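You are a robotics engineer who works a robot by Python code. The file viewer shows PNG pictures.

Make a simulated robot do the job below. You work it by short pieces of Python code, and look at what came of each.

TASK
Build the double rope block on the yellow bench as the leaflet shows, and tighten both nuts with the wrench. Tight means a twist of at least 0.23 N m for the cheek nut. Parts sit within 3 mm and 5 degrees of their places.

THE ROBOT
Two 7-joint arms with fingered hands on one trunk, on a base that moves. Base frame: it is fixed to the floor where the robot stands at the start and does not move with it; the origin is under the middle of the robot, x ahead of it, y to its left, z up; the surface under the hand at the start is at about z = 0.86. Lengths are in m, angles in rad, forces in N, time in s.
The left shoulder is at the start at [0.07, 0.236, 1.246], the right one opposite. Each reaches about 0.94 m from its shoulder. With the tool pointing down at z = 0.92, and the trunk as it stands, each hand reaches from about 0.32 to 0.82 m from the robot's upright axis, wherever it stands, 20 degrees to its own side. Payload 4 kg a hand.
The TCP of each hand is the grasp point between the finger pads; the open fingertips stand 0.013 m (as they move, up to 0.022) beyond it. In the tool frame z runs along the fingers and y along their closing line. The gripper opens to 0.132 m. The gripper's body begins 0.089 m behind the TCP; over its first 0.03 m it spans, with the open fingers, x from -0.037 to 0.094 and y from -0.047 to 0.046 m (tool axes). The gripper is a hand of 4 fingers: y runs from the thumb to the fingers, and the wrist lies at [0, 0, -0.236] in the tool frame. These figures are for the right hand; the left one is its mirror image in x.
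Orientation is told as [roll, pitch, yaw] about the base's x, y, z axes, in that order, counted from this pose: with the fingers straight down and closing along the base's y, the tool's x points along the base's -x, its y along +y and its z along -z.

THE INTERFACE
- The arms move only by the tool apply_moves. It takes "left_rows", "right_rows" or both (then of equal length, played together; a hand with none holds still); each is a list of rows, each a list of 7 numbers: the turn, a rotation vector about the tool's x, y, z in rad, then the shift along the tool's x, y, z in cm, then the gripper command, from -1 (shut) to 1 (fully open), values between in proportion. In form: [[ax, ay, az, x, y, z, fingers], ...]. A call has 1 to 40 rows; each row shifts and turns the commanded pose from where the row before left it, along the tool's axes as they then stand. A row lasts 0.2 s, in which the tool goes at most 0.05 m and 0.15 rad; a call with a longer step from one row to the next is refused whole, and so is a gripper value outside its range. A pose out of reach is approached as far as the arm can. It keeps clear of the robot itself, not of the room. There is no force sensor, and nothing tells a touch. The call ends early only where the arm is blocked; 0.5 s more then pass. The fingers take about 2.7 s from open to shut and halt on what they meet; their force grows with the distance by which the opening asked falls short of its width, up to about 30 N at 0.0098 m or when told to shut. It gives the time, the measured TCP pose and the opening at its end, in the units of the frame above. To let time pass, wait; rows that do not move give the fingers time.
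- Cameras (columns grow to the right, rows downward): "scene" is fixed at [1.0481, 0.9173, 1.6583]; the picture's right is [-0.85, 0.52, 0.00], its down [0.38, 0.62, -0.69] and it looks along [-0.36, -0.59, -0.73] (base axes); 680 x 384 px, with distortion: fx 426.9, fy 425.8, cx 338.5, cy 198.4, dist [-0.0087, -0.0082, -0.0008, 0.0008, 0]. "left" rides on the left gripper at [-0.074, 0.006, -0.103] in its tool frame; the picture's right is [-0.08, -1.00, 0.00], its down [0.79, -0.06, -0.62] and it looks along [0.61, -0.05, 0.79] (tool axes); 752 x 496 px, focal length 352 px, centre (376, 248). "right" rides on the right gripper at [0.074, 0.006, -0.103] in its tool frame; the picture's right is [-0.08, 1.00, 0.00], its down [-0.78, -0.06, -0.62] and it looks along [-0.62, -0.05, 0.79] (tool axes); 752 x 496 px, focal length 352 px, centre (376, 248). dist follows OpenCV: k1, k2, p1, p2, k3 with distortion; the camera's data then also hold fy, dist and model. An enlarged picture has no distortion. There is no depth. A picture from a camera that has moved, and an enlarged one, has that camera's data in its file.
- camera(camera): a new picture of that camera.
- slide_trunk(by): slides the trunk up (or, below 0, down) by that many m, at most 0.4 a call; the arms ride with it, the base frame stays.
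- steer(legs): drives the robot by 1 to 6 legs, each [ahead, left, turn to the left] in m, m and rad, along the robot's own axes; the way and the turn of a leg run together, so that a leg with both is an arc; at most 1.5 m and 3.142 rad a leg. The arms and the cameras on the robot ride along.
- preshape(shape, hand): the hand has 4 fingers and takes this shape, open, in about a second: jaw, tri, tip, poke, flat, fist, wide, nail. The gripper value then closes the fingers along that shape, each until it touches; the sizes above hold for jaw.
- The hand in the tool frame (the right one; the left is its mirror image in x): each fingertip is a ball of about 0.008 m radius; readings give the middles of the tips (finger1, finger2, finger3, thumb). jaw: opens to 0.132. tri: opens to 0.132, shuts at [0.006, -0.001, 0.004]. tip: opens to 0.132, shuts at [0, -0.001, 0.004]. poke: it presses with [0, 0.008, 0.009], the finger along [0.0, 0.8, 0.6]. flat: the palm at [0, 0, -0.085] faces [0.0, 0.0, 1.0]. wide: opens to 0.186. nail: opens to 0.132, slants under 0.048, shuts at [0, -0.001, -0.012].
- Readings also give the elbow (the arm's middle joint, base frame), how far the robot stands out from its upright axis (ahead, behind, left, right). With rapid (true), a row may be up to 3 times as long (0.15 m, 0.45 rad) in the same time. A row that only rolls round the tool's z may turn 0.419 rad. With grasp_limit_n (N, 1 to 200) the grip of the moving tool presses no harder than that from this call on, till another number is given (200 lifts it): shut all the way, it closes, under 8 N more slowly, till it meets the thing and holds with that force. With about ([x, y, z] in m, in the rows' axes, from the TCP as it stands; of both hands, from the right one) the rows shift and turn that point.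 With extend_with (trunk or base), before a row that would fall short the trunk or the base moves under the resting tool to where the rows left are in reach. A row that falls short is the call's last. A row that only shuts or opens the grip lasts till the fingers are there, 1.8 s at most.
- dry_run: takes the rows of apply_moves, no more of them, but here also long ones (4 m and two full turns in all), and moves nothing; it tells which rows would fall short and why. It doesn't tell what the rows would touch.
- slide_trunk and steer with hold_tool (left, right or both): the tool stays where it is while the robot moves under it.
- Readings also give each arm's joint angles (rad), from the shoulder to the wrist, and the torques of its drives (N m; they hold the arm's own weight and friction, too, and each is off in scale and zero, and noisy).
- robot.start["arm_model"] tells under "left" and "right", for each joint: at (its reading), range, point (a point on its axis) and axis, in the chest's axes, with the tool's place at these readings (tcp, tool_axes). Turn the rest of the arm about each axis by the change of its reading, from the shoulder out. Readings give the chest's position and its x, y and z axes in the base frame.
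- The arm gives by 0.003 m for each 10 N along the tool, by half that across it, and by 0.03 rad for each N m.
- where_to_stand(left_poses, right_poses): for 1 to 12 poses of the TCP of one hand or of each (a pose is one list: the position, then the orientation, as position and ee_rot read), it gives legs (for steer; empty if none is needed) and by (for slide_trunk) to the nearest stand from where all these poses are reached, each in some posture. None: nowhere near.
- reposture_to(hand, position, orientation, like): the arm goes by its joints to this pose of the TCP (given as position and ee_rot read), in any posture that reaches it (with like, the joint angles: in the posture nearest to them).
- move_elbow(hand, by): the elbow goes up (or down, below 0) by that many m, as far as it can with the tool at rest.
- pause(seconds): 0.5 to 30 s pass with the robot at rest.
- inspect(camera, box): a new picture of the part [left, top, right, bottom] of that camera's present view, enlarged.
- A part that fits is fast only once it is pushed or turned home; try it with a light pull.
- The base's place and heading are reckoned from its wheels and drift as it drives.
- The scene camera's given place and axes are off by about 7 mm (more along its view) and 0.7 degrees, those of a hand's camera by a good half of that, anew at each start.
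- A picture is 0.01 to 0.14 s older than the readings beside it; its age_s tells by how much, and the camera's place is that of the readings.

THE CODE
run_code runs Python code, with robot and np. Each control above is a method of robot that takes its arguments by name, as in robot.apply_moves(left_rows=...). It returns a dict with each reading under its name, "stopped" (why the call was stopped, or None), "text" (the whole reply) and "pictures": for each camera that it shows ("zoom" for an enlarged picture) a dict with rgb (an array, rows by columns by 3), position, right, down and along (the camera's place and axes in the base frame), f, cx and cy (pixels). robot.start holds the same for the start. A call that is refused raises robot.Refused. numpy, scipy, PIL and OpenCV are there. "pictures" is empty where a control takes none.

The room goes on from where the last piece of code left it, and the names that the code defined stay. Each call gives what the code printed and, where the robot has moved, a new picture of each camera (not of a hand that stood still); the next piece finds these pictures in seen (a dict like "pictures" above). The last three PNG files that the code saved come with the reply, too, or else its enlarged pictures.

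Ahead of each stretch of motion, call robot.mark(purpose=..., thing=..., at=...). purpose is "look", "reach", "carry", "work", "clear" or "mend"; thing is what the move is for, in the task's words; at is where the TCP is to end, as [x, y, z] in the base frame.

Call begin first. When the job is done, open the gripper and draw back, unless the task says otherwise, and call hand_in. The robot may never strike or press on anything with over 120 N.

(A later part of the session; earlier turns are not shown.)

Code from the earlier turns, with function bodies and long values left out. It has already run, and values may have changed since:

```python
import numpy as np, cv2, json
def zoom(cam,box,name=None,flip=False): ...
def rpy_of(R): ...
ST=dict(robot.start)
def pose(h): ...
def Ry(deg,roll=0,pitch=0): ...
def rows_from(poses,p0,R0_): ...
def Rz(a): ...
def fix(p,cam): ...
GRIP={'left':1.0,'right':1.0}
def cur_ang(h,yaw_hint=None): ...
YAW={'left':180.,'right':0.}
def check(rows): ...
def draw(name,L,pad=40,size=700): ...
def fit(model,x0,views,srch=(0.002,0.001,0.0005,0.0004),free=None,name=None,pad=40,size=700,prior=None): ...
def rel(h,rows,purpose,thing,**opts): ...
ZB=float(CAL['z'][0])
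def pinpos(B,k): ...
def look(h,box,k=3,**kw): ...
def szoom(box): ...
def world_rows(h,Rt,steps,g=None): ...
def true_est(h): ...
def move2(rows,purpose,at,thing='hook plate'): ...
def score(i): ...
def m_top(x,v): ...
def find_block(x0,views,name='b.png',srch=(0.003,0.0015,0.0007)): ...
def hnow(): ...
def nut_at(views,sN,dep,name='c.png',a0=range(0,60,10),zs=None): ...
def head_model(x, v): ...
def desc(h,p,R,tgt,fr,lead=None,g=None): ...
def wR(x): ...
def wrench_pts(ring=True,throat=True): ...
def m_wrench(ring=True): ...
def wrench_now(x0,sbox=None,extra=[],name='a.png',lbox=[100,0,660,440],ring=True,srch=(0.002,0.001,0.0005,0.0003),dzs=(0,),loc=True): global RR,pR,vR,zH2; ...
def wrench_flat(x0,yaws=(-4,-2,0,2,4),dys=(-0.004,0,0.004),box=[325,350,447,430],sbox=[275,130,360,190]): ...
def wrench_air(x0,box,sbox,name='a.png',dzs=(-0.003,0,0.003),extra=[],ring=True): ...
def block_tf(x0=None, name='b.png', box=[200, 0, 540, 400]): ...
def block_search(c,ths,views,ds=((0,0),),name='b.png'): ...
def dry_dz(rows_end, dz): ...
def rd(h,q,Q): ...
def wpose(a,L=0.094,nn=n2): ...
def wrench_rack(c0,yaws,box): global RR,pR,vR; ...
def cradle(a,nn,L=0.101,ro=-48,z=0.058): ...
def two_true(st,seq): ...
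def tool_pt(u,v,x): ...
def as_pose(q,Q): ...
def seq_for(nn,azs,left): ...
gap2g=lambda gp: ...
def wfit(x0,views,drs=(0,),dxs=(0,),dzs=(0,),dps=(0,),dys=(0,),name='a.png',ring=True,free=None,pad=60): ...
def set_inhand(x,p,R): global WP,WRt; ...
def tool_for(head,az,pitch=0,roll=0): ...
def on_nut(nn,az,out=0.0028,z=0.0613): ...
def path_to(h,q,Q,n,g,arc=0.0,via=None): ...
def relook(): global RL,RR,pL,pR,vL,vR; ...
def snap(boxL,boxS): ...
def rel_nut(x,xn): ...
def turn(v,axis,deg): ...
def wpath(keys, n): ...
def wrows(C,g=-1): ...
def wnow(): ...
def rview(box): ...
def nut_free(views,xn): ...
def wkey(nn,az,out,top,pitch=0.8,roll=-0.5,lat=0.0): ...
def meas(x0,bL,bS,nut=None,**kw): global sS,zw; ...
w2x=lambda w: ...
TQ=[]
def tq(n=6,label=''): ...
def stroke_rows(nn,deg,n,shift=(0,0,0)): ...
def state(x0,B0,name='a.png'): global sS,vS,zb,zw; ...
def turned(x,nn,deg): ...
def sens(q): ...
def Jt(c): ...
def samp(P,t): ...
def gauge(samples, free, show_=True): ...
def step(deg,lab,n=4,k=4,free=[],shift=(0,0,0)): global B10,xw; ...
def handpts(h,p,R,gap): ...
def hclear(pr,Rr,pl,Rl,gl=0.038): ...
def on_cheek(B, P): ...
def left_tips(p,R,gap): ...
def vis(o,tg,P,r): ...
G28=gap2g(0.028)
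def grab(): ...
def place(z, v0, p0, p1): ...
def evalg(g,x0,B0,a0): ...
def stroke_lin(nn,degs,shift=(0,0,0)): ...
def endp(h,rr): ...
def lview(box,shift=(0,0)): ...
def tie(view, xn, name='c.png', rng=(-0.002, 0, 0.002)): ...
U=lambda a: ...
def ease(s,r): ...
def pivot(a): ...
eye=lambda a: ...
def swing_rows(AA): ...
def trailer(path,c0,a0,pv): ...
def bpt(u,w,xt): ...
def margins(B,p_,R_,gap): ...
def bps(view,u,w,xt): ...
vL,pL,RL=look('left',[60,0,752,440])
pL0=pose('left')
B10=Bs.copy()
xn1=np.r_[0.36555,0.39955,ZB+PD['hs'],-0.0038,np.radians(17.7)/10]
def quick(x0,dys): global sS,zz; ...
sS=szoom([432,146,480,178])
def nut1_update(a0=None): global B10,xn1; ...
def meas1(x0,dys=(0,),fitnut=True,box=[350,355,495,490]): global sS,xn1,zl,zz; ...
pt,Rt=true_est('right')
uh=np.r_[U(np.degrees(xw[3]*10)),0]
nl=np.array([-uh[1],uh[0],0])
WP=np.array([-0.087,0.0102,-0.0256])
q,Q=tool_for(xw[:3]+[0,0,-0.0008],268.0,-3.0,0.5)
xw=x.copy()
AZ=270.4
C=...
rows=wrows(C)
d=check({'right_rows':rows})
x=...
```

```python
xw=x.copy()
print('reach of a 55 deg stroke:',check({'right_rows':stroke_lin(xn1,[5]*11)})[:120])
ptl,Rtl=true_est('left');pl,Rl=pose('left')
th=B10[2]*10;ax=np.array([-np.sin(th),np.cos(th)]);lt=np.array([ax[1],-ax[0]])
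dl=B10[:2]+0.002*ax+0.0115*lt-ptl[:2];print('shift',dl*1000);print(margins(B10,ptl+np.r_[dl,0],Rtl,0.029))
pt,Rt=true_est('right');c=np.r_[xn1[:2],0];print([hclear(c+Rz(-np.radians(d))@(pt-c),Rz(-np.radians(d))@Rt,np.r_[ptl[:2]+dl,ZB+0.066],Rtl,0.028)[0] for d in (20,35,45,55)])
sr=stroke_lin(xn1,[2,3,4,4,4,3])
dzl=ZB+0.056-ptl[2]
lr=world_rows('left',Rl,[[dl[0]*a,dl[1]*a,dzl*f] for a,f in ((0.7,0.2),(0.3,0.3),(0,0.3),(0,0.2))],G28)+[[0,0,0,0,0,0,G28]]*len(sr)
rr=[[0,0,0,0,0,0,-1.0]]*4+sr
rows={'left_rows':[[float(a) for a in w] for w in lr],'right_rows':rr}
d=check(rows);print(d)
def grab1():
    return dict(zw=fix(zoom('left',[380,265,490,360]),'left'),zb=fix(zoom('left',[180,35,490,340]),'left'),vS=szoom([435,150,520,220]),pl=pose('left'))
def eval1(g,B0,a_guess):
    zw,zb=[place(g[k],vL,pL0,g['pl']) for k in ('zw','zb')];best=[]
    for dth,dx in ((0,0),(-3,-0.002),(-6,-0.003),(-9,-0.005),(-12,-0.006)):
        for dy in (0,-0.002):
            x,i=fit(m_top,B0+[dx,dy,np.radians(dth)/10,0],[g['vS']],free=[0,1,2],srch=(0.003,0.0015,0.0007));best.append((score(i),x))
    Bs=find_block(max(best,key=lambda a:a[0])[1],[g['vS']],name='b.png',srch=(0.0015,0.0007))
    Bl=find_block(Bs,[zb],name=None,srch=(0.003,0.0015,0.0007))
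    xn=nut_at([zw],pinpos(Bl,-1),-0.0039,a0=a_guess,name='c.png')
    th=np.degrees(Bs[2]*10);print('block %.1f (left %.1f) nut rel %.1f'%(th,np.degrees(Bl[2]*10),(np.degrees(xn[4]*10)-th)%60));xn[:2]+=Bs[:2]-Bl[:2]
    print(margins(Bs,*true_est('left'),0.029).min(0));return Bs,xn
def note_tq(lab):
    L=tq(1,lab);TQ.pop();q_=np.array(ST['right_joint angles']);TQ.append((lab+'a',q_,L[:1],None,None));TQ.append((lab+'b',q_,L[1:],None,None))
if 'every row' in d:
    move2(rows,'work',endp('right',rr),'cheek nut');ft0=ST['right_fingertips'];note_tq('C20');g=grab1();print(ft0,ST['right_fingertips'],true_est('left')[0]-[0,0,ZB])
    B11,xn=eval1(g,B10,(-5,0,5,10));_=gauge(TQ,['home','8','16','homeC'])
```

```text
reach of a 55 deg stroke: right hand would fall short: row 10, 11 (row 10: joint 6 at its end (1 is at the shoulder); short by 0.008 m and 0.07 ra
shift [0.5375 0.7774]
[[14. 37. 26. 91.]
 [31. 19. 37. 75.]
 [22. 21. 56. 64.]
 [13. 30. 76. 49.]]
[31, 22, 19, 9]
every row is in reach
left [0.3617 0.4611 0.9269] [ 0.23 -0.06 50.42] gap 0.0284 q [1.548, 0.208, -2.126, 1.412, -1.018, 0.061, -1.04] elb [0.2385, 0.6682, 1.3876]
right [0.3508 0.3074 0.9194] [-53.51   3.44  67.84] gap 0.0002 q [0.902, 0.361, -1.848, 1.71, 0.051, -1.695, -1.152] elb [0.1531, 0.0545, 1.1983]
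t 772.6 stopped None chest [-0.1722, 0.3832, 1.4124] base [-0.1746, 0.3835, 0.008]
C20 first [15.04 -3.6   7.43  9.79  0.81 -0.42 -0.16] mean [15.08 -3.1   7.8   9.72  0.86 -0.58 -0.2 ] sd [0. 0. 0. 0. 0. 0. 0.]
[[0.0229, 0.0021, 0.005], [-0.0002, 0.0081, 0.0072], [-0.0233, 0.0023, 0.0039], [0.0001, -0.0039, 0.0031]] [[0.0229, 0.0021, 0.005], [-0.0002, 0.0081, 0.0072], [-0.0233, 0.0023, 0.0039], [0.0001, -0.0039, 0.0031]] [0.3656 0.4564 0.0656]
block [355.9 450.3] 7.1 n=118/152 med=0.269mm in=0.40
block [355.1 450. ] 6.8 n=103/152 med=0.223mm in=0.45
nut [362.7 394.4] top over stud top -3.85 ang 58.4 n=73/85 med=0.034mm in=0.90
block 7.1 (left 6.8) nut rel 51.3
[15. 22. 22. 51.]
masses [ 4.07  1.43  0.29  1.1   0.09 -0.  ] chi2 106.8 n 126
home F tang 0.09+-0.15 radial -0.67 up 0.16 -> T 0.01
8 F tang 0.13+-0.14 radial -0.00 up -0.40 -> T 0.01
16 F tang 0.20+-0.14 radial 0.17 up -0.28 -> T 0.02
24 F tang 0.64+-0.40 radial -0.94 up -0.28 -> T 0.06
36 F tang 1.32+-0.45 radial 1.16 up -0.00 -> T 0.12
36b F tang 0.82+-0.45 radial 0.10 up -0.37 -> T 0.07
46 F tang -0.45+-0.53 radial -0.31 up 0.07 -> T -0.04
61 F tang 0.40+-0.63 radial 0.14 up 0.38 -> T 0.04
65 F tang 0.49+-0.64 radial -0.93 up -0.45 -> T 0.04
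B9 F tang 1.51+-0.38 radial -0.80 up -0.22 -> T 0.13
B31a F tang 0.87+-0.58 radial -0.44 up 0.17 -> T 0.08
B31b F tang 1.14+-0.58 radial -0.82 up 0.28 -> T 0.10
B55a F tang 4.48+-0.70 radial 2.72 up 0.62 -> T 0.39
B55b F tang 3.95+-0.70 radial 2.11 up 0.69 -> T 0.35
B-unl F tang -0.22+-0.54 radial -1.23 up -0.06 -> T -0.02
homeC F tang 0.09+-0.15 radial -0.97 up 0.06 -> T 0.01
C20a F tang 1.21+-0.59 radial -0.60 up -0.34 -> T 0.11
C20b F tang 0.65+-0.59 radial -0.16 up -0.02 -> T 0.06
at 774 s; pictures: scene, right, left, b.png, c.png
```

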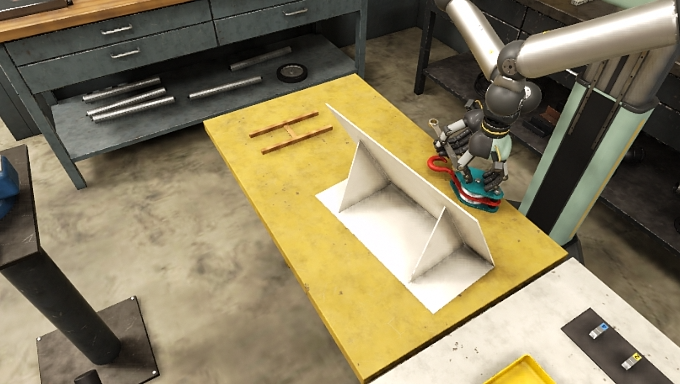

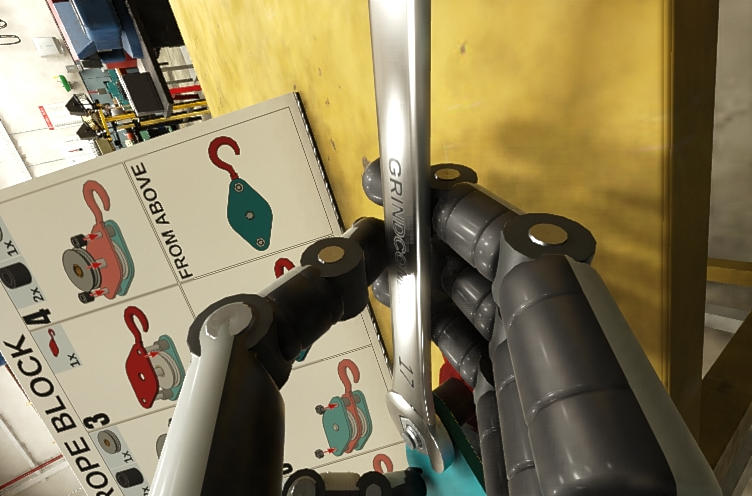

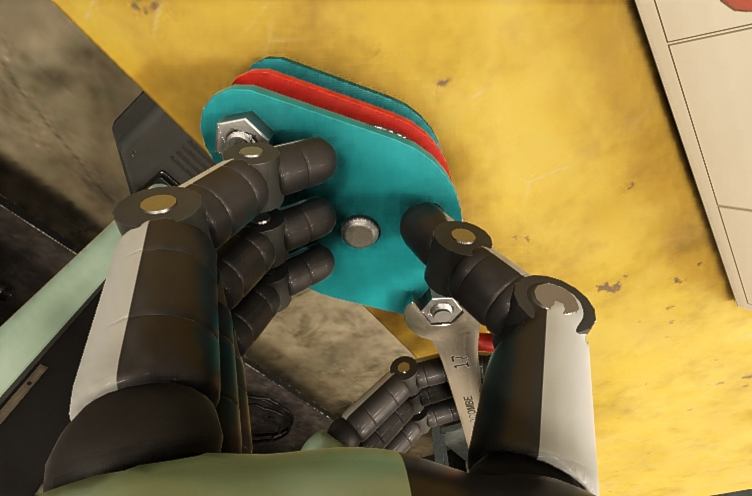

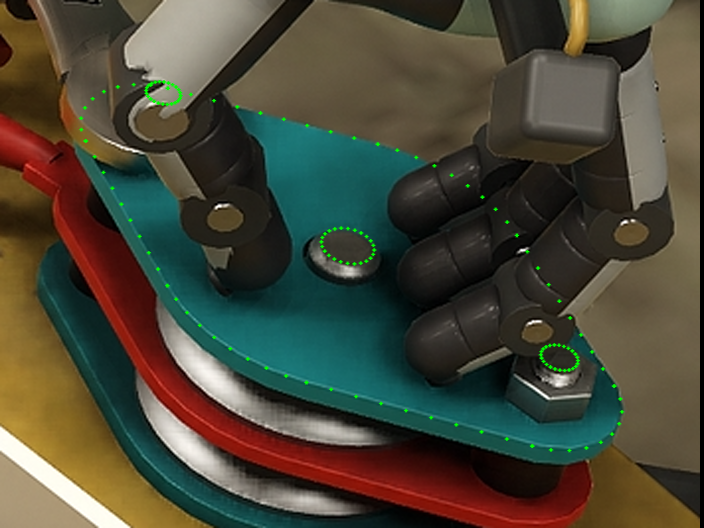

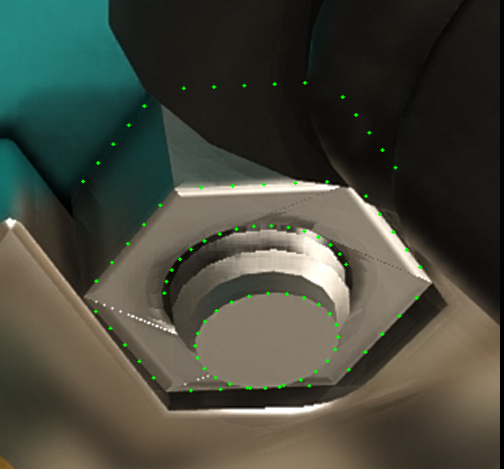

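```python
xn1[:2]=xn[:2]+[0,-0.0015];B10=B11.copy()
pl,Rl=pose('left')
sr=stroke_lin(xn1,[3,4,4,4,4,3],shift=(0,-0.002,0))
lr=world_rows('left',Rl,[[0,-0.0045*f,0] for f in (0.3,0.3,0.2,0.2,0,0)],G28)
rows={'left_rows':[[float(a) for a in w] for w in lr],'right_rows':sr}
d=check(rows);print(d)
if 'every row' in d:
    move2(rows,'work',endp('right',sr),'cheek nut');ft0=ST['right_fingertips'];note_tq('C42');g=grab1();print(ft0,ST['right_fingertips'],true_est('left')[0]-[0,0,ZB])
    B11,xn=eval1(g,B10+[0,-0.002,0,0],(35,40,45,50,55));_=gauge(TQ[-9:]+TQ[:3],['home','8','16','homeC'])
```

```text
every row is in reach
left [0.3625 0.4584 0.927 ] [ 0.29 -0.06 50.36] gap 0.0288 q [1.546, 0.199, -2.124, 1.405, -1.021, 0.065, -1.037] elb [0.2395, 0.6671, 1.3894]
right [0.3189 0.3155 0.9187] [-53.63   3.61  46.12] gap 0.0002 q [0.759, 0.199, -1.681, 1.546, 0.131, -1.976, -1.108] elb [0.1317, 0.1124, 1.1587]
t 779.3 stopped None chest [-0.1723, 0.3833, 1.4124] base [-0.1747, 0.3835, 0.008]
C42 first [14.   -6.7   6.72 10.64  0.53 -0.38 -0.14] mean [13.77 -6.29  7.18 10.59  0.66 -0.54 -0.14] sd [0. 0. 0. 0. 0. 0. 0.]
[[0.0229, 0.0021, 0.005], [-0.0002, 0.0081, 0.0072], [-0.0233, 0.0023, 0.0039], [0.0001, -0.0039, 0.0031]] [[0.0229, 0.0021, 0.005], [-0.0002, 0.0081, 0.0072], [-0.0233, 0.0023, 0.0039], [0.0002, -0.002, 0.0013]] [0.3662 0.4541 0.0654]
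block [355.9 448.5] 4.5 n=85/152 med=0.291mm in=0.41
block [358.1 446.4] 4.3 n=84/152 med=0.265mm in=0.44
nut [362.1 391. ] top over stud top -4.19 ang 41.8 n=40/80 med=0.066mm in=0.90
block 4.5 (left 4.3) nut rel 37.3
[14. 21. 22. 52.]
masses [4.03 1.59 0.22 1.08 0.12 0.03] chi2 89.8 n 84
B31b F tang 1.04+-0.60 radial -0.84 up 0.22 -> T 0.09
B55a F tang 4.31+-0.75 radial 2.64 up 0.56 -> T 0.38
B55b F tang 3.78+-0.75 radial 2.03 up 0.62 -> T 0.33
B-unl F tang -0.36+-0.59 radial -1.27 up -0.15 -> T -0.03
homeC F tang 0.09+-0.15 radial -0.99 up 0.09 -> T 0.01
C20a F tang 1.06+-0.61 radial -0.66 up -0.35 -> T 0.09
C20b F tang 0.50+-0.61 radial -0.22 up -0.03 -> T 0.04
C42a F tang 1.57+-0.71 radial -0.89 up -0.31 -> T 0.14
C42b F tang 1.17+-0.71 radial -0.33 up -0.11 -> T 0.10
home F tang 0.09+-0.15 radial -0.69 up 0.17 -> T 0.01
8 F tang 0.13+-0.14 radial -0.01 up -0.40 -> T 0.01
16 F tang 0.19+-0.14 radial 0.17 up -0.29 -> T 0.02
at 780 s; pictures: scene, right, left, b.png, c.png
```

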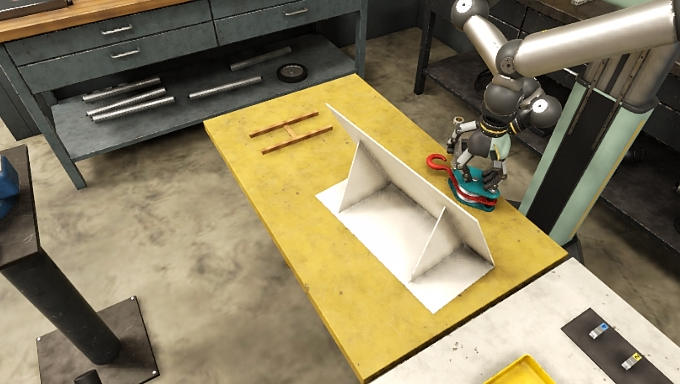

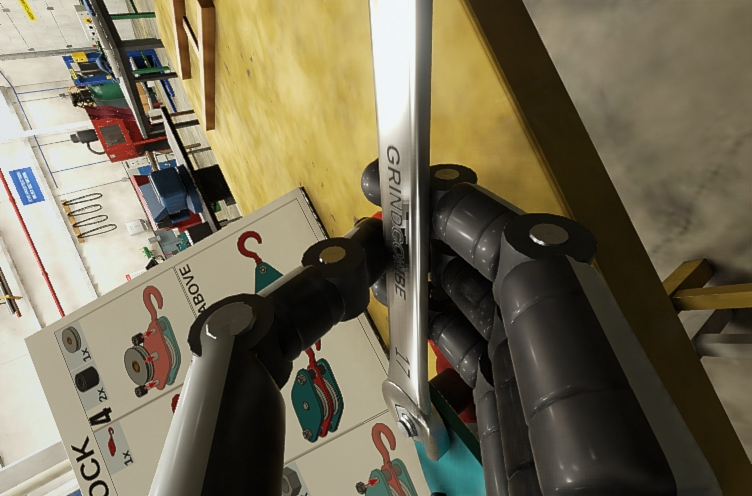

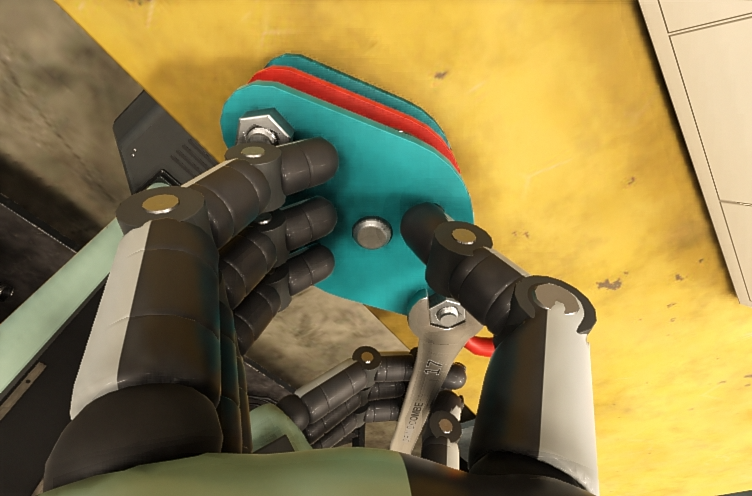

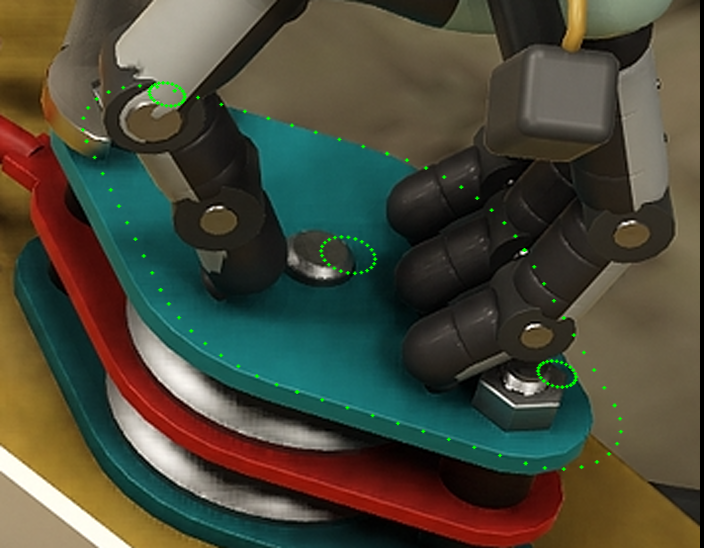

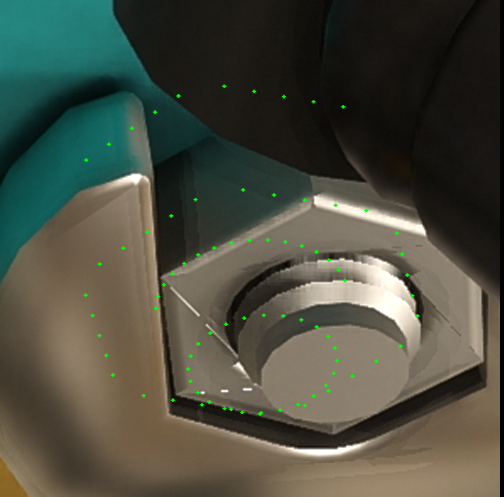

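```python
pl,Rl=pose('left')
r=rel('left',world_rows('left',Rl,[[0,0,0.0175*f] for f in (0.4,0.4,0.2)],G28),'clear','block');print(true_est('left')[0]-[0,0,ZB])
vS=szoom([435,150,520,220])
B11=block_search([0.360,0.443],[1,3,5,7],[vS],ds=((0,0),(0.003,0),(0,-0.003),(0.003,-0.003),(-0.002,0.002)))
zb=lview([195,35,505,340]);Bl=find_block(B11,[zb],name=None,srch=(0.003,0.0015,0.0007));off=B11[:2]-Bl[:2]
zn=lview([410,280,480,340],off);xn=nut_at([zn],pinpos(B11,-1),-0.0039,a0=(30,35,40,45),name='c.png');print('nut 1 rel',(np.degrees(xn[4]*10-B11[2]*10))%60)
z2=lview([220,85,310,160],off);x2=nut_at([z2,szoom([485,188,510,208])],pinpos(B11,1),-0.004,a0=(-5,0,5,10),name='a.png');print('nut 2 rel',(np.degrees(x2[4]*10-B11[2]*10))%60)
```

```text
left [0.3626 0.4583 0.9347] [ 0.23  0.   50.65] gap 0.0278 q [1.562, 0.213, -2.112, 1.438, -1.035, 0.059, -1.019] elb [0.2378, 0.6687, 1.3933]
right [0.3192 0.3154 0.9177] [-53.69   3.44  46.18] gap 0.0002 q [0.761, 0.201, -1.684, 1.55, 0.131, -1.977, -1.107] elb [0.1344, 0.1126, 1.161]
t 781.5 stopped None chest [-0.1698, 0.385, 1.4125] base [-0.1746, 0.3835, 0.008]
[[-0.0223, 0.0226, 0.0065], [-0.0009, 0.0221, 0.0058], [0.0228, 0.0216, 0.0051], [-0.0007, -0.0233, 0.0028]]
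[0.366  0.4541 0.0732]
block [359.6 442.5] 5.0 n=120/152 med=0.202mm in=0.50
block [361.3 443.6] 4.0 n=119/152 med=0.214mm in=0.48
nut [364.1 386.5] top over stud top -3.92 ang 34.8 n=55/80 med=0.034mm in=0.93
nut 1 rel 29.809445666635593
nut [354.9 498.7] top over stud top -4.06 ang 1.9 n=116/160 med=0.066mm in=0.90
nut 2 rel 56.87007156168192
at 781 s; pictures: scene, left, b.png, c.png, a.png
```

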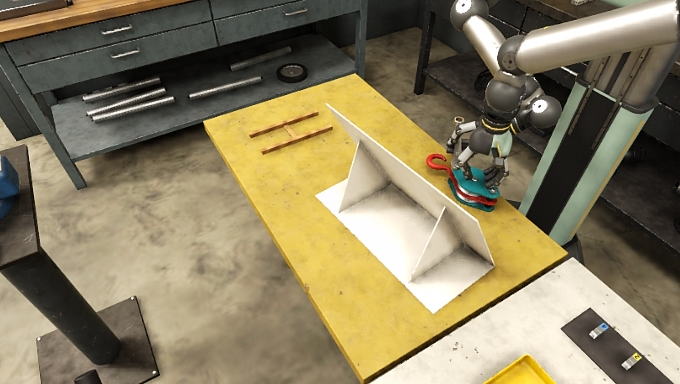

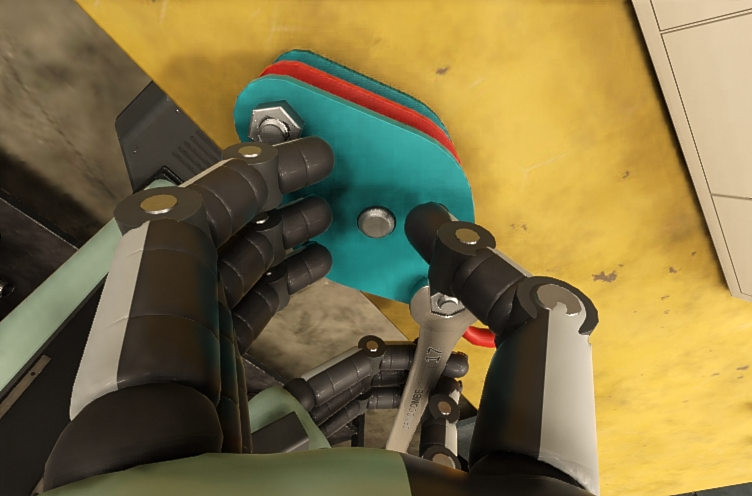

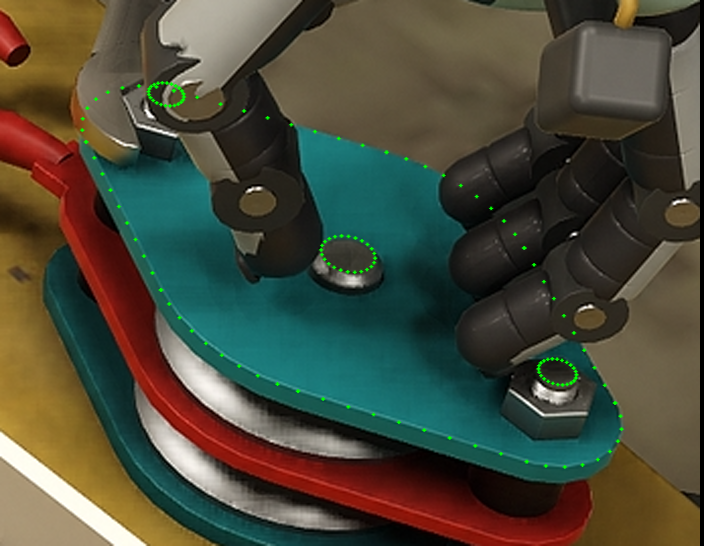

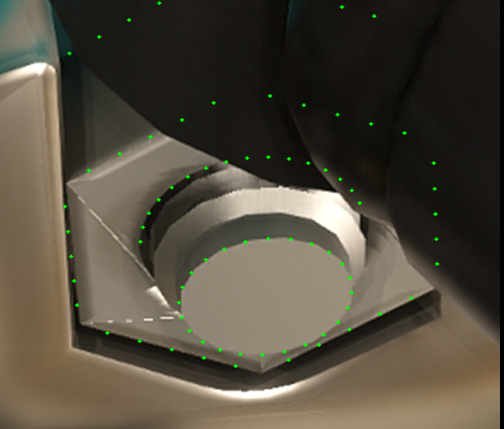

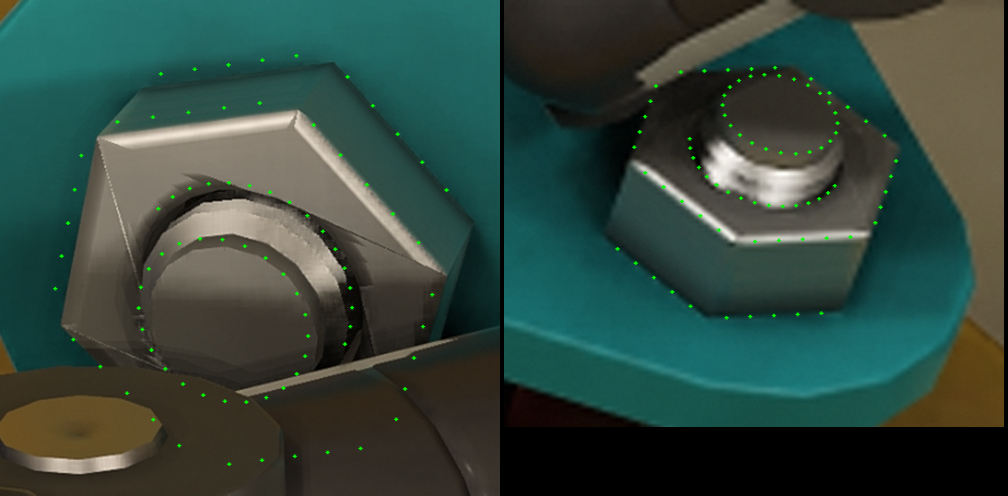

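```python
B10=B11.copy();xn1=xn.copy();xn1[3]=-0.0039
zz=rview([345,350,495,490]);zz['position']=zz['position']+tie(zz,xn1,name=None,rng=(-0.003,-0.001,0.001,0.003))
zl=lview([385,265,500,360],off);zl['position']=zl['position']+tie(zl,xn1,name=None,rng=(-0.001,0,0.001))
x=wfit(w2x(wkey(xn1,228,0.004,0.0615,pitch=-2.8,roll=-1)),[zz,zl],ring=False,pad=60,dxs=(-0.001,0.001),dzs=(-0.001,0.001));rel_nut(x,xn1)
pt,Rt=true_est('right');print('in hand',np.round(Rt.T@(x[:3]-pt)*1000,1),'rel yaw %.1f'%((np.degrees(x[3]*10-rpy_of(Rt)[2]))%360-180))
th=B10[2]*10;ax=np.array([-np.sin(th),np.cos(th)]);lt=np.array([ax[1],-ax[0]])
Bd=B10+[-0.003,-0.005,np.radians(-13)/10,0];res=[]
for yawl in (66,72,78,84,90):
  for al in (-0.006,-0.003,0,0.003,0.006):
    for la in (0,0.003,0.006,0.009):
      for gap in (0.029,0.036):
        p_=np.r_[B10[:2]+al*ax+la*lt,ZB+0.0665];M=margins(B10,p_,Ry(yawl),gap);Md=margins(Bd,p_,Ry(yawl),gap)
        if M[:,1].min()<17 or Md[:,2].min()<22 or min(M[:,0].min(),Md[:,0].min())<6 or min(M[:,3].min(),Md[:,3].min())<32: continue
        k_=wkey(pinpos(Bd,-1),238,0.0033,0.062,pitch=-3);cl=hclear(*tool_for(k_[:3],*k_[3:]),p_,Ry(yawl),gap)[0]
        P,r_=handpts('left',p_,Ry(yawl),gap);nt=np.r_[xn1[:2],ZB+0.061]
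        res.append((cl,yawl,al,la,gap,M[:,:3].min(0),Md[:,:3].min(0),'vis',vis(p_+Ry(yawl)@np.array([-0.074,0.006,-0.103]),nt,P[:48],r_[:48]),vis(np.array([1.048,0.917,1.658]),nt,P,r_)))
res.sort(key=lambda a:-a[0])
for a in res[:14]: print(a)
```

```text
tie [-1.51 -1.15] n=75/85 med=0.036mm in=0.89
tie [-0.03 -0.  ] n=55/80 med=0.031mm in=0.98
87.4 [362.59 383.52  61.73] [227.09  -1.83   0.5 ] n=95/120 med=0.038mm in=0.96
87.4 [362.59 383.53  61.73] [227.08  -1.83   0.5 ] n=96/120 med=0.038mm in=0.95
87.1 [362.59 383.53  61.73] [227.09  -1.83   0.5 ] n=96/120 med=0.041mm in=0.95
out 3.4 lateral(ccw side +) 0.0 top 61.7 az 227.1 nut-az 2.7 pitch -1.8 roll 0.5
in hand [-79.8   3.9 -22.8] rel yaw 1.5
(38, 66, -0.003, 0.009, 0.036, array([ 7., 17., 26.]), array([ 6., 18., 23.]), 'vis', 21, -5)
(38, 66, 0, 0.006, 0.029, array([15., 17., 25.]), array([13., 19., 22.]), 'vis', 18, -10)
(38, 66, 0, 0.006, 0.036, array([11., 21., 24.]), array([10., 22., 23.]), 'vis', 20, -9)
(38, 66, 0.003, 0.003, 0.029, array([14., 22., 23.]), array([16., 23., 22.]), 'vis', 16, -10)
(38, 66, 0.003, 0.003, 0.036, array([12., 25., 22.]), array([13., 26., 23.]), 'vis', 18, -10)
(38, 66, 0.006, 0, 0.029, array([12., 20., 21.]), array([12., 23., 22.]), 'vis', 14, -6)
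(38, 66, 0.006, 0, 0.036, array([ 9., 24., 21.]), array([ 8., 26., 24.]), 'vis', 17, -7)
(38, 72, 0.003, 0.009, 0.036, array([ 9., 20., 23.]), array([ 6., 21., 22.]), 'vis', 25, -4)
(38, 72, 0.006, 0.006, 0.036, array([13., 24., 21.]), array([ 9., 23., 22.]), 'vis', 24, -3)
(36, 66, -0.003, 0.006, 0.036, array([10., 19., 27.]), array([ 9., 20., 25.]), 'vis', 19, -7)
(36, 66, 0, 0.003, 0.029, array([13., 20., 26.]), array([16., 20., 24.]), 'vis', 16, -12)
(36, 66, 0, 0.003, 0.036, array([11., 23., 25.]), array([13., 24., 25.]), 'vis', 18, -11)
(36, 66, 0.003, 0, 0.029, array([11., 21., 24.]), array([14., 23., 24.]), 'vis', 14, -9)
(36, 66, 0.003, 0, 0.036, array([ 9., 25., 23.]), array([10., 27., 25.]), 'vis', 17, -10)
at 781 s; pictures: a.png
```

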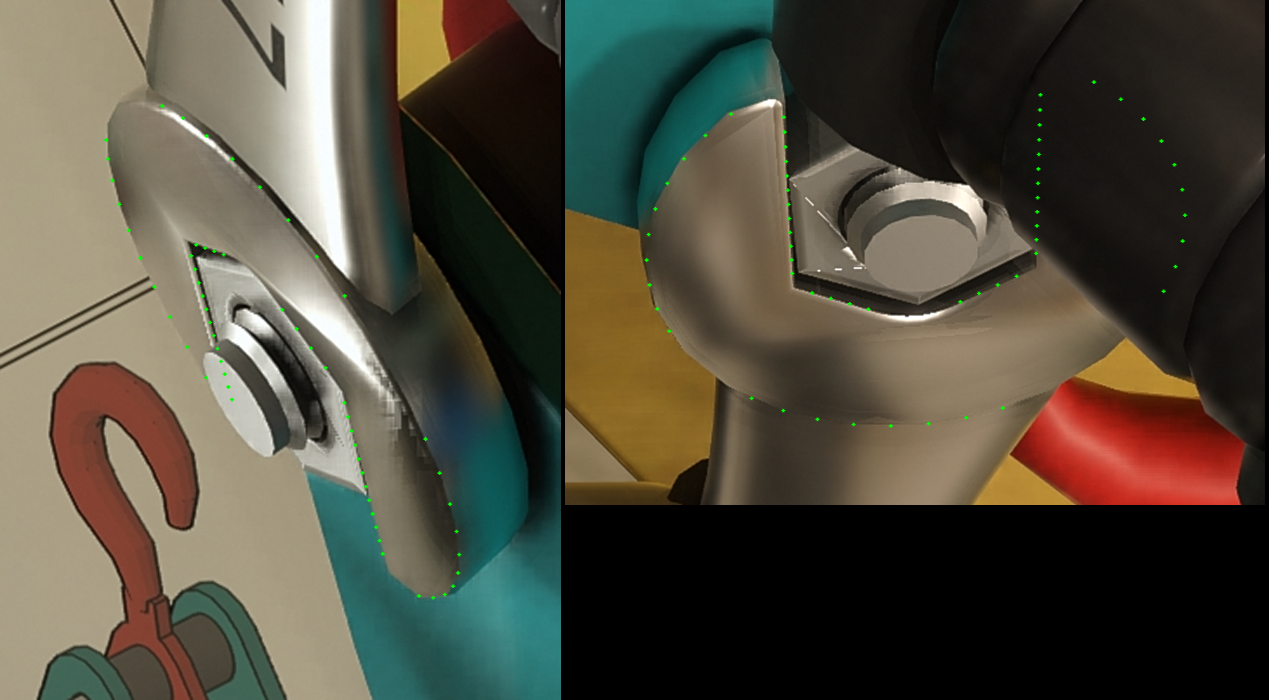

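```python
xw=x.copy();set_inhand(xw,*true_est('right'));w0=wnow();p,R=pose('right');pt,Rt=true_est('right')
uh=np.r_[U(w0[3]),0];poses=[(*rd('right',pt+s*uh,Rt),-1) for s in (0.0035,0.008)]
WP=WP-Rt.T@(0.008*uh)
a0=np.degrees(xn1[4]*10)%60+195;AZ=a0+60;print(a0,AZ)
K=[wkey(xn1,a0+0.5,0.004,0.0618,pitch=-1.9,roll=0.5),wkey(xn1,a0+0.5,0.008,0.062,pitch=-2,roll=0.5),wkey(xn1,a0+0.3,0.014,0.0622,pitch=-2.1,roll=0.5),wkey(xn1,a0+0.3,0.0205,0.0625,pitch=-2.2,roll=0.5),wkey(xn1,a0+1.5,0.0255,0.0628,pitch=-2.3,roll=0.5)]
for f in np.linspace(0,1,11)[1:]:
    s=0.6*f*f*(3-2*f)+0.4*(1-(1-f)**2)
    K.append(wkey(xn1,a0+1.5+(AZ-a0-1.5)*s,0.0255+0.002*np.sin(np.pi*f)-0.001*f**3,0.063,pitch=-2.4,roll=0.6))
poses+=[(*rd('right',*tool_for(c_[:3],*c_[3:])),-1) for c_ in K];rr=rows_from(poses,p,R)
print('lowest TCP',min(tool_for(c_[:3],*c_[3:])[0][2] for c_ in K)-ZB)
G36=gap2g(0.036);qL=np.r_[B10[:2]+0.003*ax+0.0*lt,ZB+0.0725];print(margins(B10,qL,Ry(90),0.037),margins(Bd,qL,Ry(90),0.037))
k_=wkey(pinpos(Bd,-1),240,0.0033,0.062,pitch=-3);print(hclear(*tool_for(k_[:3],*k_[3:]),qL-[0,0,0.006],Ry(90),0.036))
lp=path_to('left',qL,Ry(90),9,G36,arc=0.004)
for k,w in enumerate(lp): w[6]=G28+(G36-G28)*min(1,max(0,k-2)/2)
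lr=[[0,0,0,0,0,0,G28]]*(len(rr)-9)+lp
rows={'left_rows':[[float(a) for a in w] for w in lr],'right_rows':rr};d=check(rows);print(d)
if 'every row' in d:
    move2(rows,'work',endp('right',rr),'cheek nut');GRIP['left']=G36;print(wnow(),true_est('left')[0]-[0,0,ZB])
    for h in ('left','right'): YAW[h]=cur_ang(h,YAW[h])[2]
```

```text
head top in tool [-79.8   3.9 -22.8]
229.82364365108242 289.8236436510824
lowest TCP 0.056407049878441806
[[ 8. 37. 37. 88.]
 [16. 27. 57. 67.]
 [ 9. 33. 79. 48.]
 [16. 26. 61. 63.]] [[ 5. 39. 40. 88.]
 [18. 25. 57. 66.]
 [15. 28. 77. 44.]
 [12. 30. 52. 74.]]
(25, 57, 31)
every row is in reach
left [0.3565 0.449  0.9347] [ 0.17  0.29 90.7 ] gap 0.0358 q [1.482, 0.239, -1.983, 1.433, -1.126, -0.028, -0.36] elb [0.2354, 0.6765, 1.3713]
right [0.4242 0.2941 0.9203] [-53.74   4.35 108.8 ] gap 0.0002 q [1.356, 0.494, -2.41, 1.749, 0.298, -0.92, -1.368] elb [0.2018, 0.004, 1.3241]
t 785.8 stopped None chest [-0.1703, 0.3838, 1.4148] base [-0.1746, 0.3835, 0.008]
[  0.3785   0.3667   0.9244 289.7173  -2.7462   0.5327] [0.3598 0.4449 0.0732]
at 786 s; pictures: scene, right, left
```

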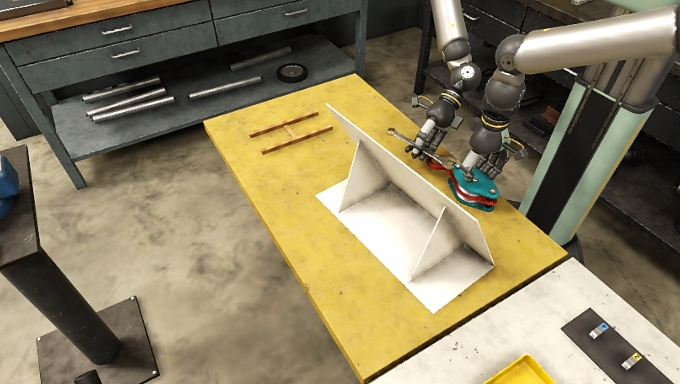

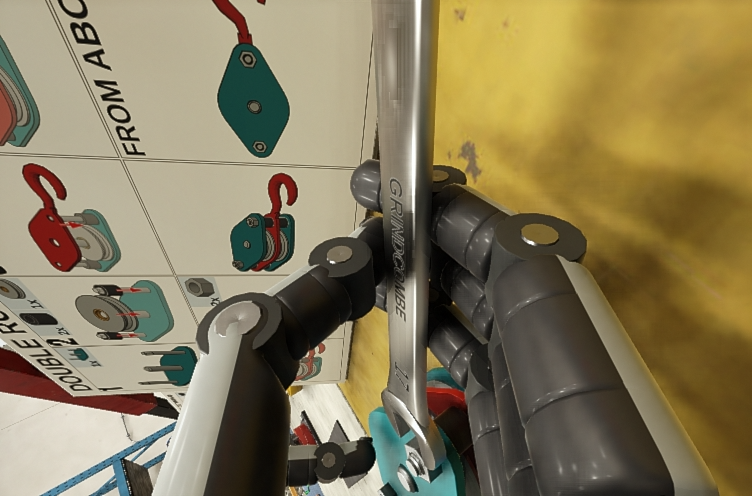

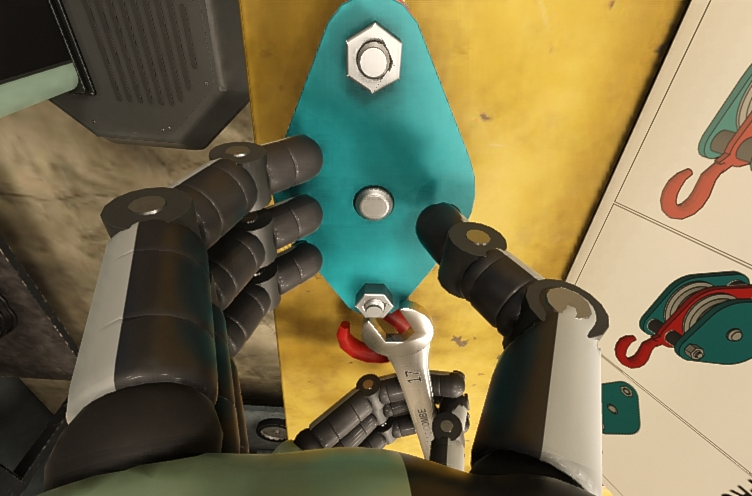

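```python
vL,pL,RL=look('left',[60,0,752,440]);pL0=pose('left');print(np.round((pL-true_est('left')[0])*1000,2))
zb=lview([255,0,495,335]);vS=szoom([435,150,520,220])
B10=find_block(B10,[zb,vS],name='b.png',srch=(0.003,0.0015,0.0007));off=np.zeros(2)
zn=lview([338,272,408,330]);sn=szoom([455,160,480,180])
xn1=nut_at([zn,sn],pinpos(B10,-1),-0.0039,a0=(31,35,39),name='c.png');print('nut 1 rel',(np.degrees(xn1[4]*10-B10[2]*10))%60)
z2=lview([330,15,420,105]);x2=nut_at([z2,szoom([478,185,503,205])],pinpos(B10,1),-0.004,a0=(-3,2,7),name='/tmp/x.png');print('nut 2 rel',(np.degrees(x2[4]*10-B10[2]*10))%60)
def meas3(x0,dys=(0,),bl=[335,285,450,375]):
    global zz,zl,sS
    zz=rview([360,370,495,494]);zl=lview(bl);sS=szoom([432,146,484,182])
    zz['position']=zz['position']+tie(zz,xn1,name=None,rng=(-0.004,-0.002,0,0.002,0.004))
    t=x0[3]*10+np.radians(15);best=[]
    for dd in dys:
      for dx in (-0.0015,0,0.0015):
        for dz in (-0.0015,0.0015):
          xx=x0.copy();xx[:2]+=dd*np.array([np.cos(t),np.sin(t)])+dx*np.array([-np.sin(t),np.cos(t)]);xx[2]+=dz;y,i=fit(m_wrench(False),xx,[zz,zl,sS],srch=(0.002,0.001,0.0005,0.0003));best.append((score(i),y,i))
    _,y,i=max(best,key=lambda a:a[0]);print(i);draw('a.png',[(v,m_wrench(False)(y,v)[0]) for v in (zz,zl,sS)],40,450);rel_nut(y,xn1)
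    pt,Rt=true_est('right');print('in hand',np.round(Rt.T@(y[:3]-pt)*1000,1),'rel yaw %.1f'%((np.degrees(y[3]*10-rpy_of(Rt)[2]))%360-180));return y
x=meas3(w2x(wnow()),dys=(-0.002,0,0.002))
```

```text
located n=180 med=0.19mm d= [-1.66  0.48 -0.07 -0.07  0.32  0.99] sd [0.23 0.18 0.33 1.02 0.7  0.64]
tcp [0.3573 0.4449 0.9351] [ 0.06  0.19 90.18]
[-2.59  0.02  0.37]
block [359.5 442.9] 4.8 n=250/304 med=0.171mm in=0.56
nut [364.2 387.2] top over stud top -4.04 ang 33.9 n=150/170 med=0.065mm in=0.82
nut 1 rel 29.07221301932282
nut [355.1 498.9] top over stud top -3.79 ang 1.9 n=145/150 med=0.078mm in=0.95
nut 2 rel 57.139519954425225
tie [-2.03 -0.74] n=60/85 med=0.070mm in=0.87
n=177/180 med=0.061mm in=0.82
out 23.6 lateral(ccw side +) 1.7 top 62.8 az 287.9 nut-az 1.0 pitch -3.1 roll -0.8
in hand [-89.3   3.5 -22.9] rel yaw -0.4
at 786 s; pictures: c.png, x.png, a.png
```

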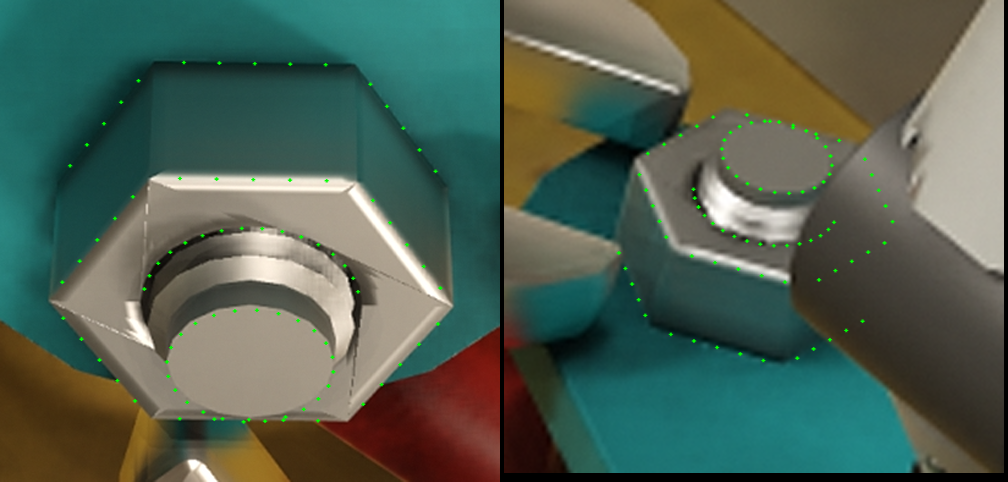

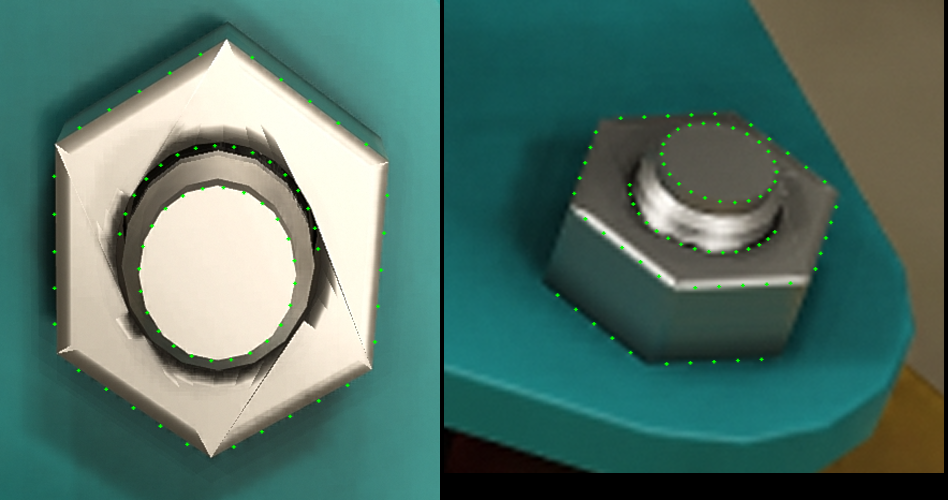

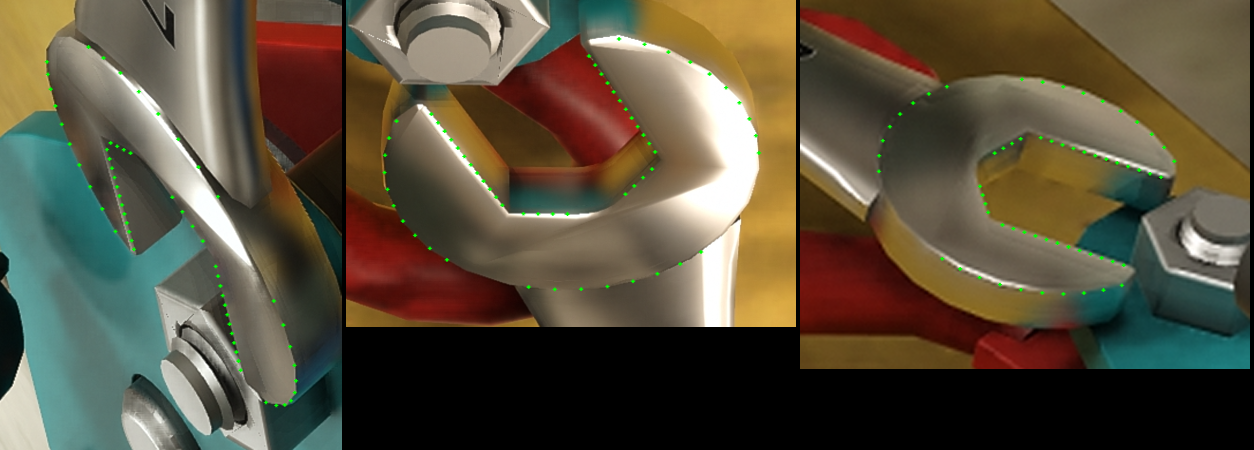

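```python
xw=x.copy();set_inhand(xw,*true_est('right'));AZ=289.1
C=np.array([wkey(xn1,AZ,o,tp,pitch=-2.8,roll=0.75) for o,tp in [(0.0236,0.0626),(0.0226,0.0625),(0.0208,0.0624),(0.0186,0.0624),(0.0162,0.0624),(0.0148,0.0624)]])
C[0]=0.35*wnow()+0.65*C[0]
rows=wrows(C);d=check({'right_rows':rows});print(d)
if 'every row' in d:
    r=rel('right',rows,'work','cheek nut');print(wnow())
    x=meas3(w2x(C[-1]),dys=(0,0.003,0.006))
```

```text
head top in tool [-89.3   3.5 -22.9]
every row is in reach
left [0.3564 0.4487 0.9349] [ 0.17  0.29 90.7 ] gap 0.0358 q [1.487, 0.243, -1.981, 1.438, -1.129, -0.026, -0.356] elb [0.2344, 0.6756, 1.3712]
right [0.4203 0.3015 0.92  ] [-55.12   4.07 110.01] gap 0.0002 q [1.239, 0.564, -2.278, 1.752, 0.389, -0.89, -1.588] elb [0.181, -0.0146, 1.2942]
t 787.4 stopped None chest [-0.1694, 0.3823, 1.4115] base [-0.1746, 0.3835, 0.008]
[[0.0239, -0.0009, 0.0032], [-0.0005, 0.0077, 0.0069], [-0.0224, -0.0017, 0.0035], [0.0001, -0.0008, 0.0025]]
[  0.3727   0.3745   0.9239 289.0913  -2.8093   0.598 ]
tie [ 0.03 -0.54] n=65/85 med=0.083mm in=0.92
n=177/180 med=0.056mm in=0.91
out 14.7 lateral(ccw side +) 0.1 top 62.7 az 289.0 nut-az -0.2 pitch -3.3 roll 0.7
in hand [-89.8   3.2 -23.1] rel yaw -0.4
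at 787 s; pictures: scene, right, a.png
```

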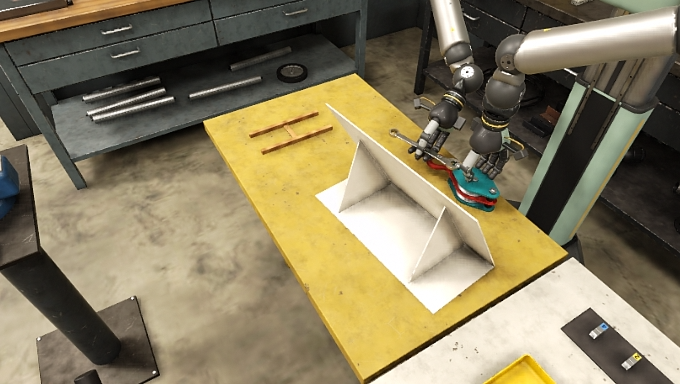

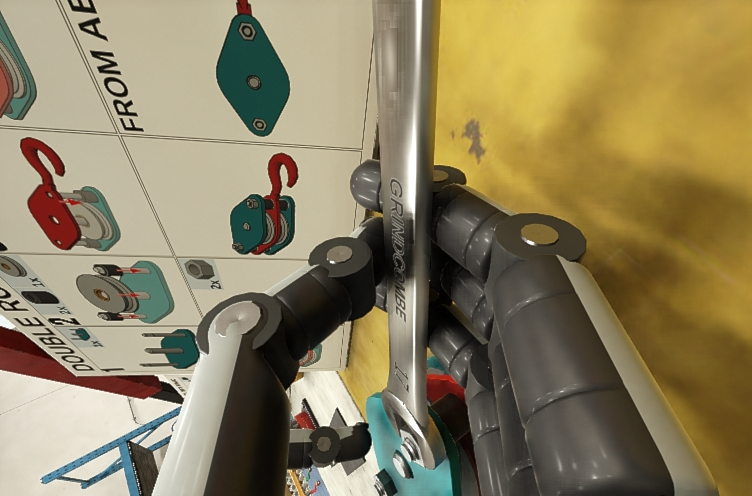

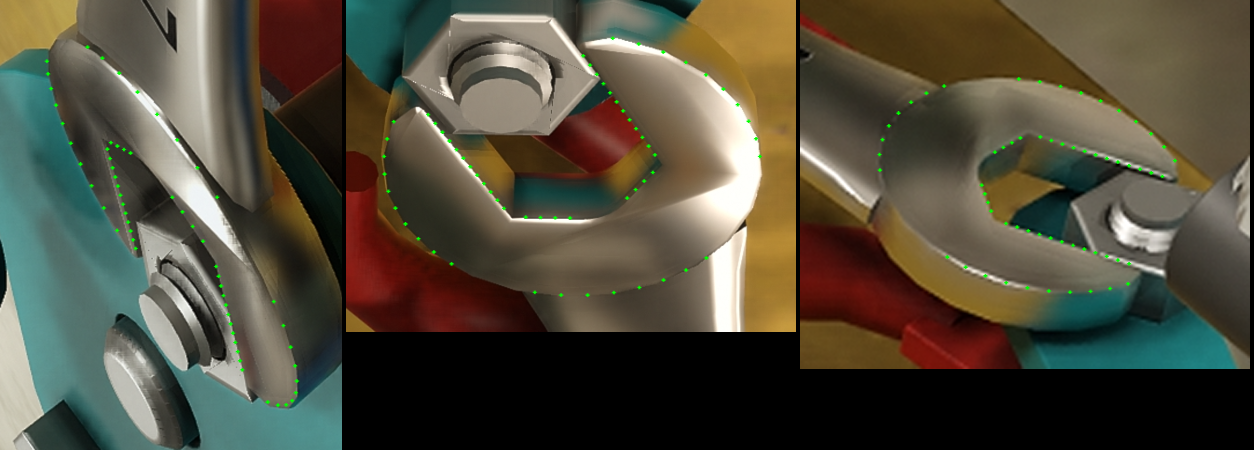

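```python
xw=x.copy();set_inhand(xw,*true_est('right'))
C=np.array([wkey(xn1,AZ,o,tp,pitch=-3.1,roll=0.75) for o,tp in [(0.0128,0.0624),(0.0095,0.0621),(0.006,0.0618),(0.0038,0.0617),(0.0028,0.0617)]])
rows=wrows(C);d=check({'right_rows':rows});print(d)
if 'every row' in d:
    r=rel('right',rows,'work','cheek nut');print(wnow(),true_est('right')[0]-[0,0,ZB]);L=tq(4,'homeD')
    x=meas3(w2x(C[-1]),dys=(0,0.003),bl=[325,265,440,355])
    print('reach',check({'right_rows':stroke_lin(xn1,[5]*12)})[:80])
```

```text
head top in tool [-89.8   3.2 -23.1]
every row is in reach
left [0.3565 0.4488 0.9349] [ 0.17  0.29 90.7 ] gap 0.0358 q [1.487, 0.241, -1.981, 1.438, -1.129, -0.026, -0.356] elb [0.2344, 0.6756, 1.3712]
right [0.4148 0.3117 0.9203] [-55.46   3.72 110.01] gap 0.0002 q [1.148, 0.588, -2.176, 1.754, 0.421, -0.888, -1.703] elb [0.1646, -0.0215, 1.2717]
t 788.6 stopped None chest [-0.1694, 0.3824, 1.4113] base [-0.1746, 0.3835, 0.008]
[[0.0239, -0.0009, 0.0032], [-0.0005, 0.0077, 0.0069], [-0.0224, -0.0017, 0.0035], [0.0001, -0.0008, 0.0025]]
[  0.3671   0.3853   0.9249 289.0151  -2.9967   1.0758] [0.4168 0.307  0.0588]
homeD first [16.8  -1.09  8.09  7.76  1.94  0.   -0.17] mean [16.772 -0.535  8.468  8.2    1.82   0.005 -0.215] sd [0.422 0.38  0.207 0.127 0.046 0.036 0.045]
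tie [-1.09  0.23] n=58/85 med=0.064mm in=0.97
n=162/180 med=0.070mm in=0.88
out 3.2 lateral(ccw side +) 0.2 top 62.1 az 288.9 nut-az -0.0 pitch -2.7 roll 0.9
in hand [-89.6   4.8 -23.3] rel yaw -0.5
reach every row is in reach
at 791 s; pictures: scene, right, a.png
```

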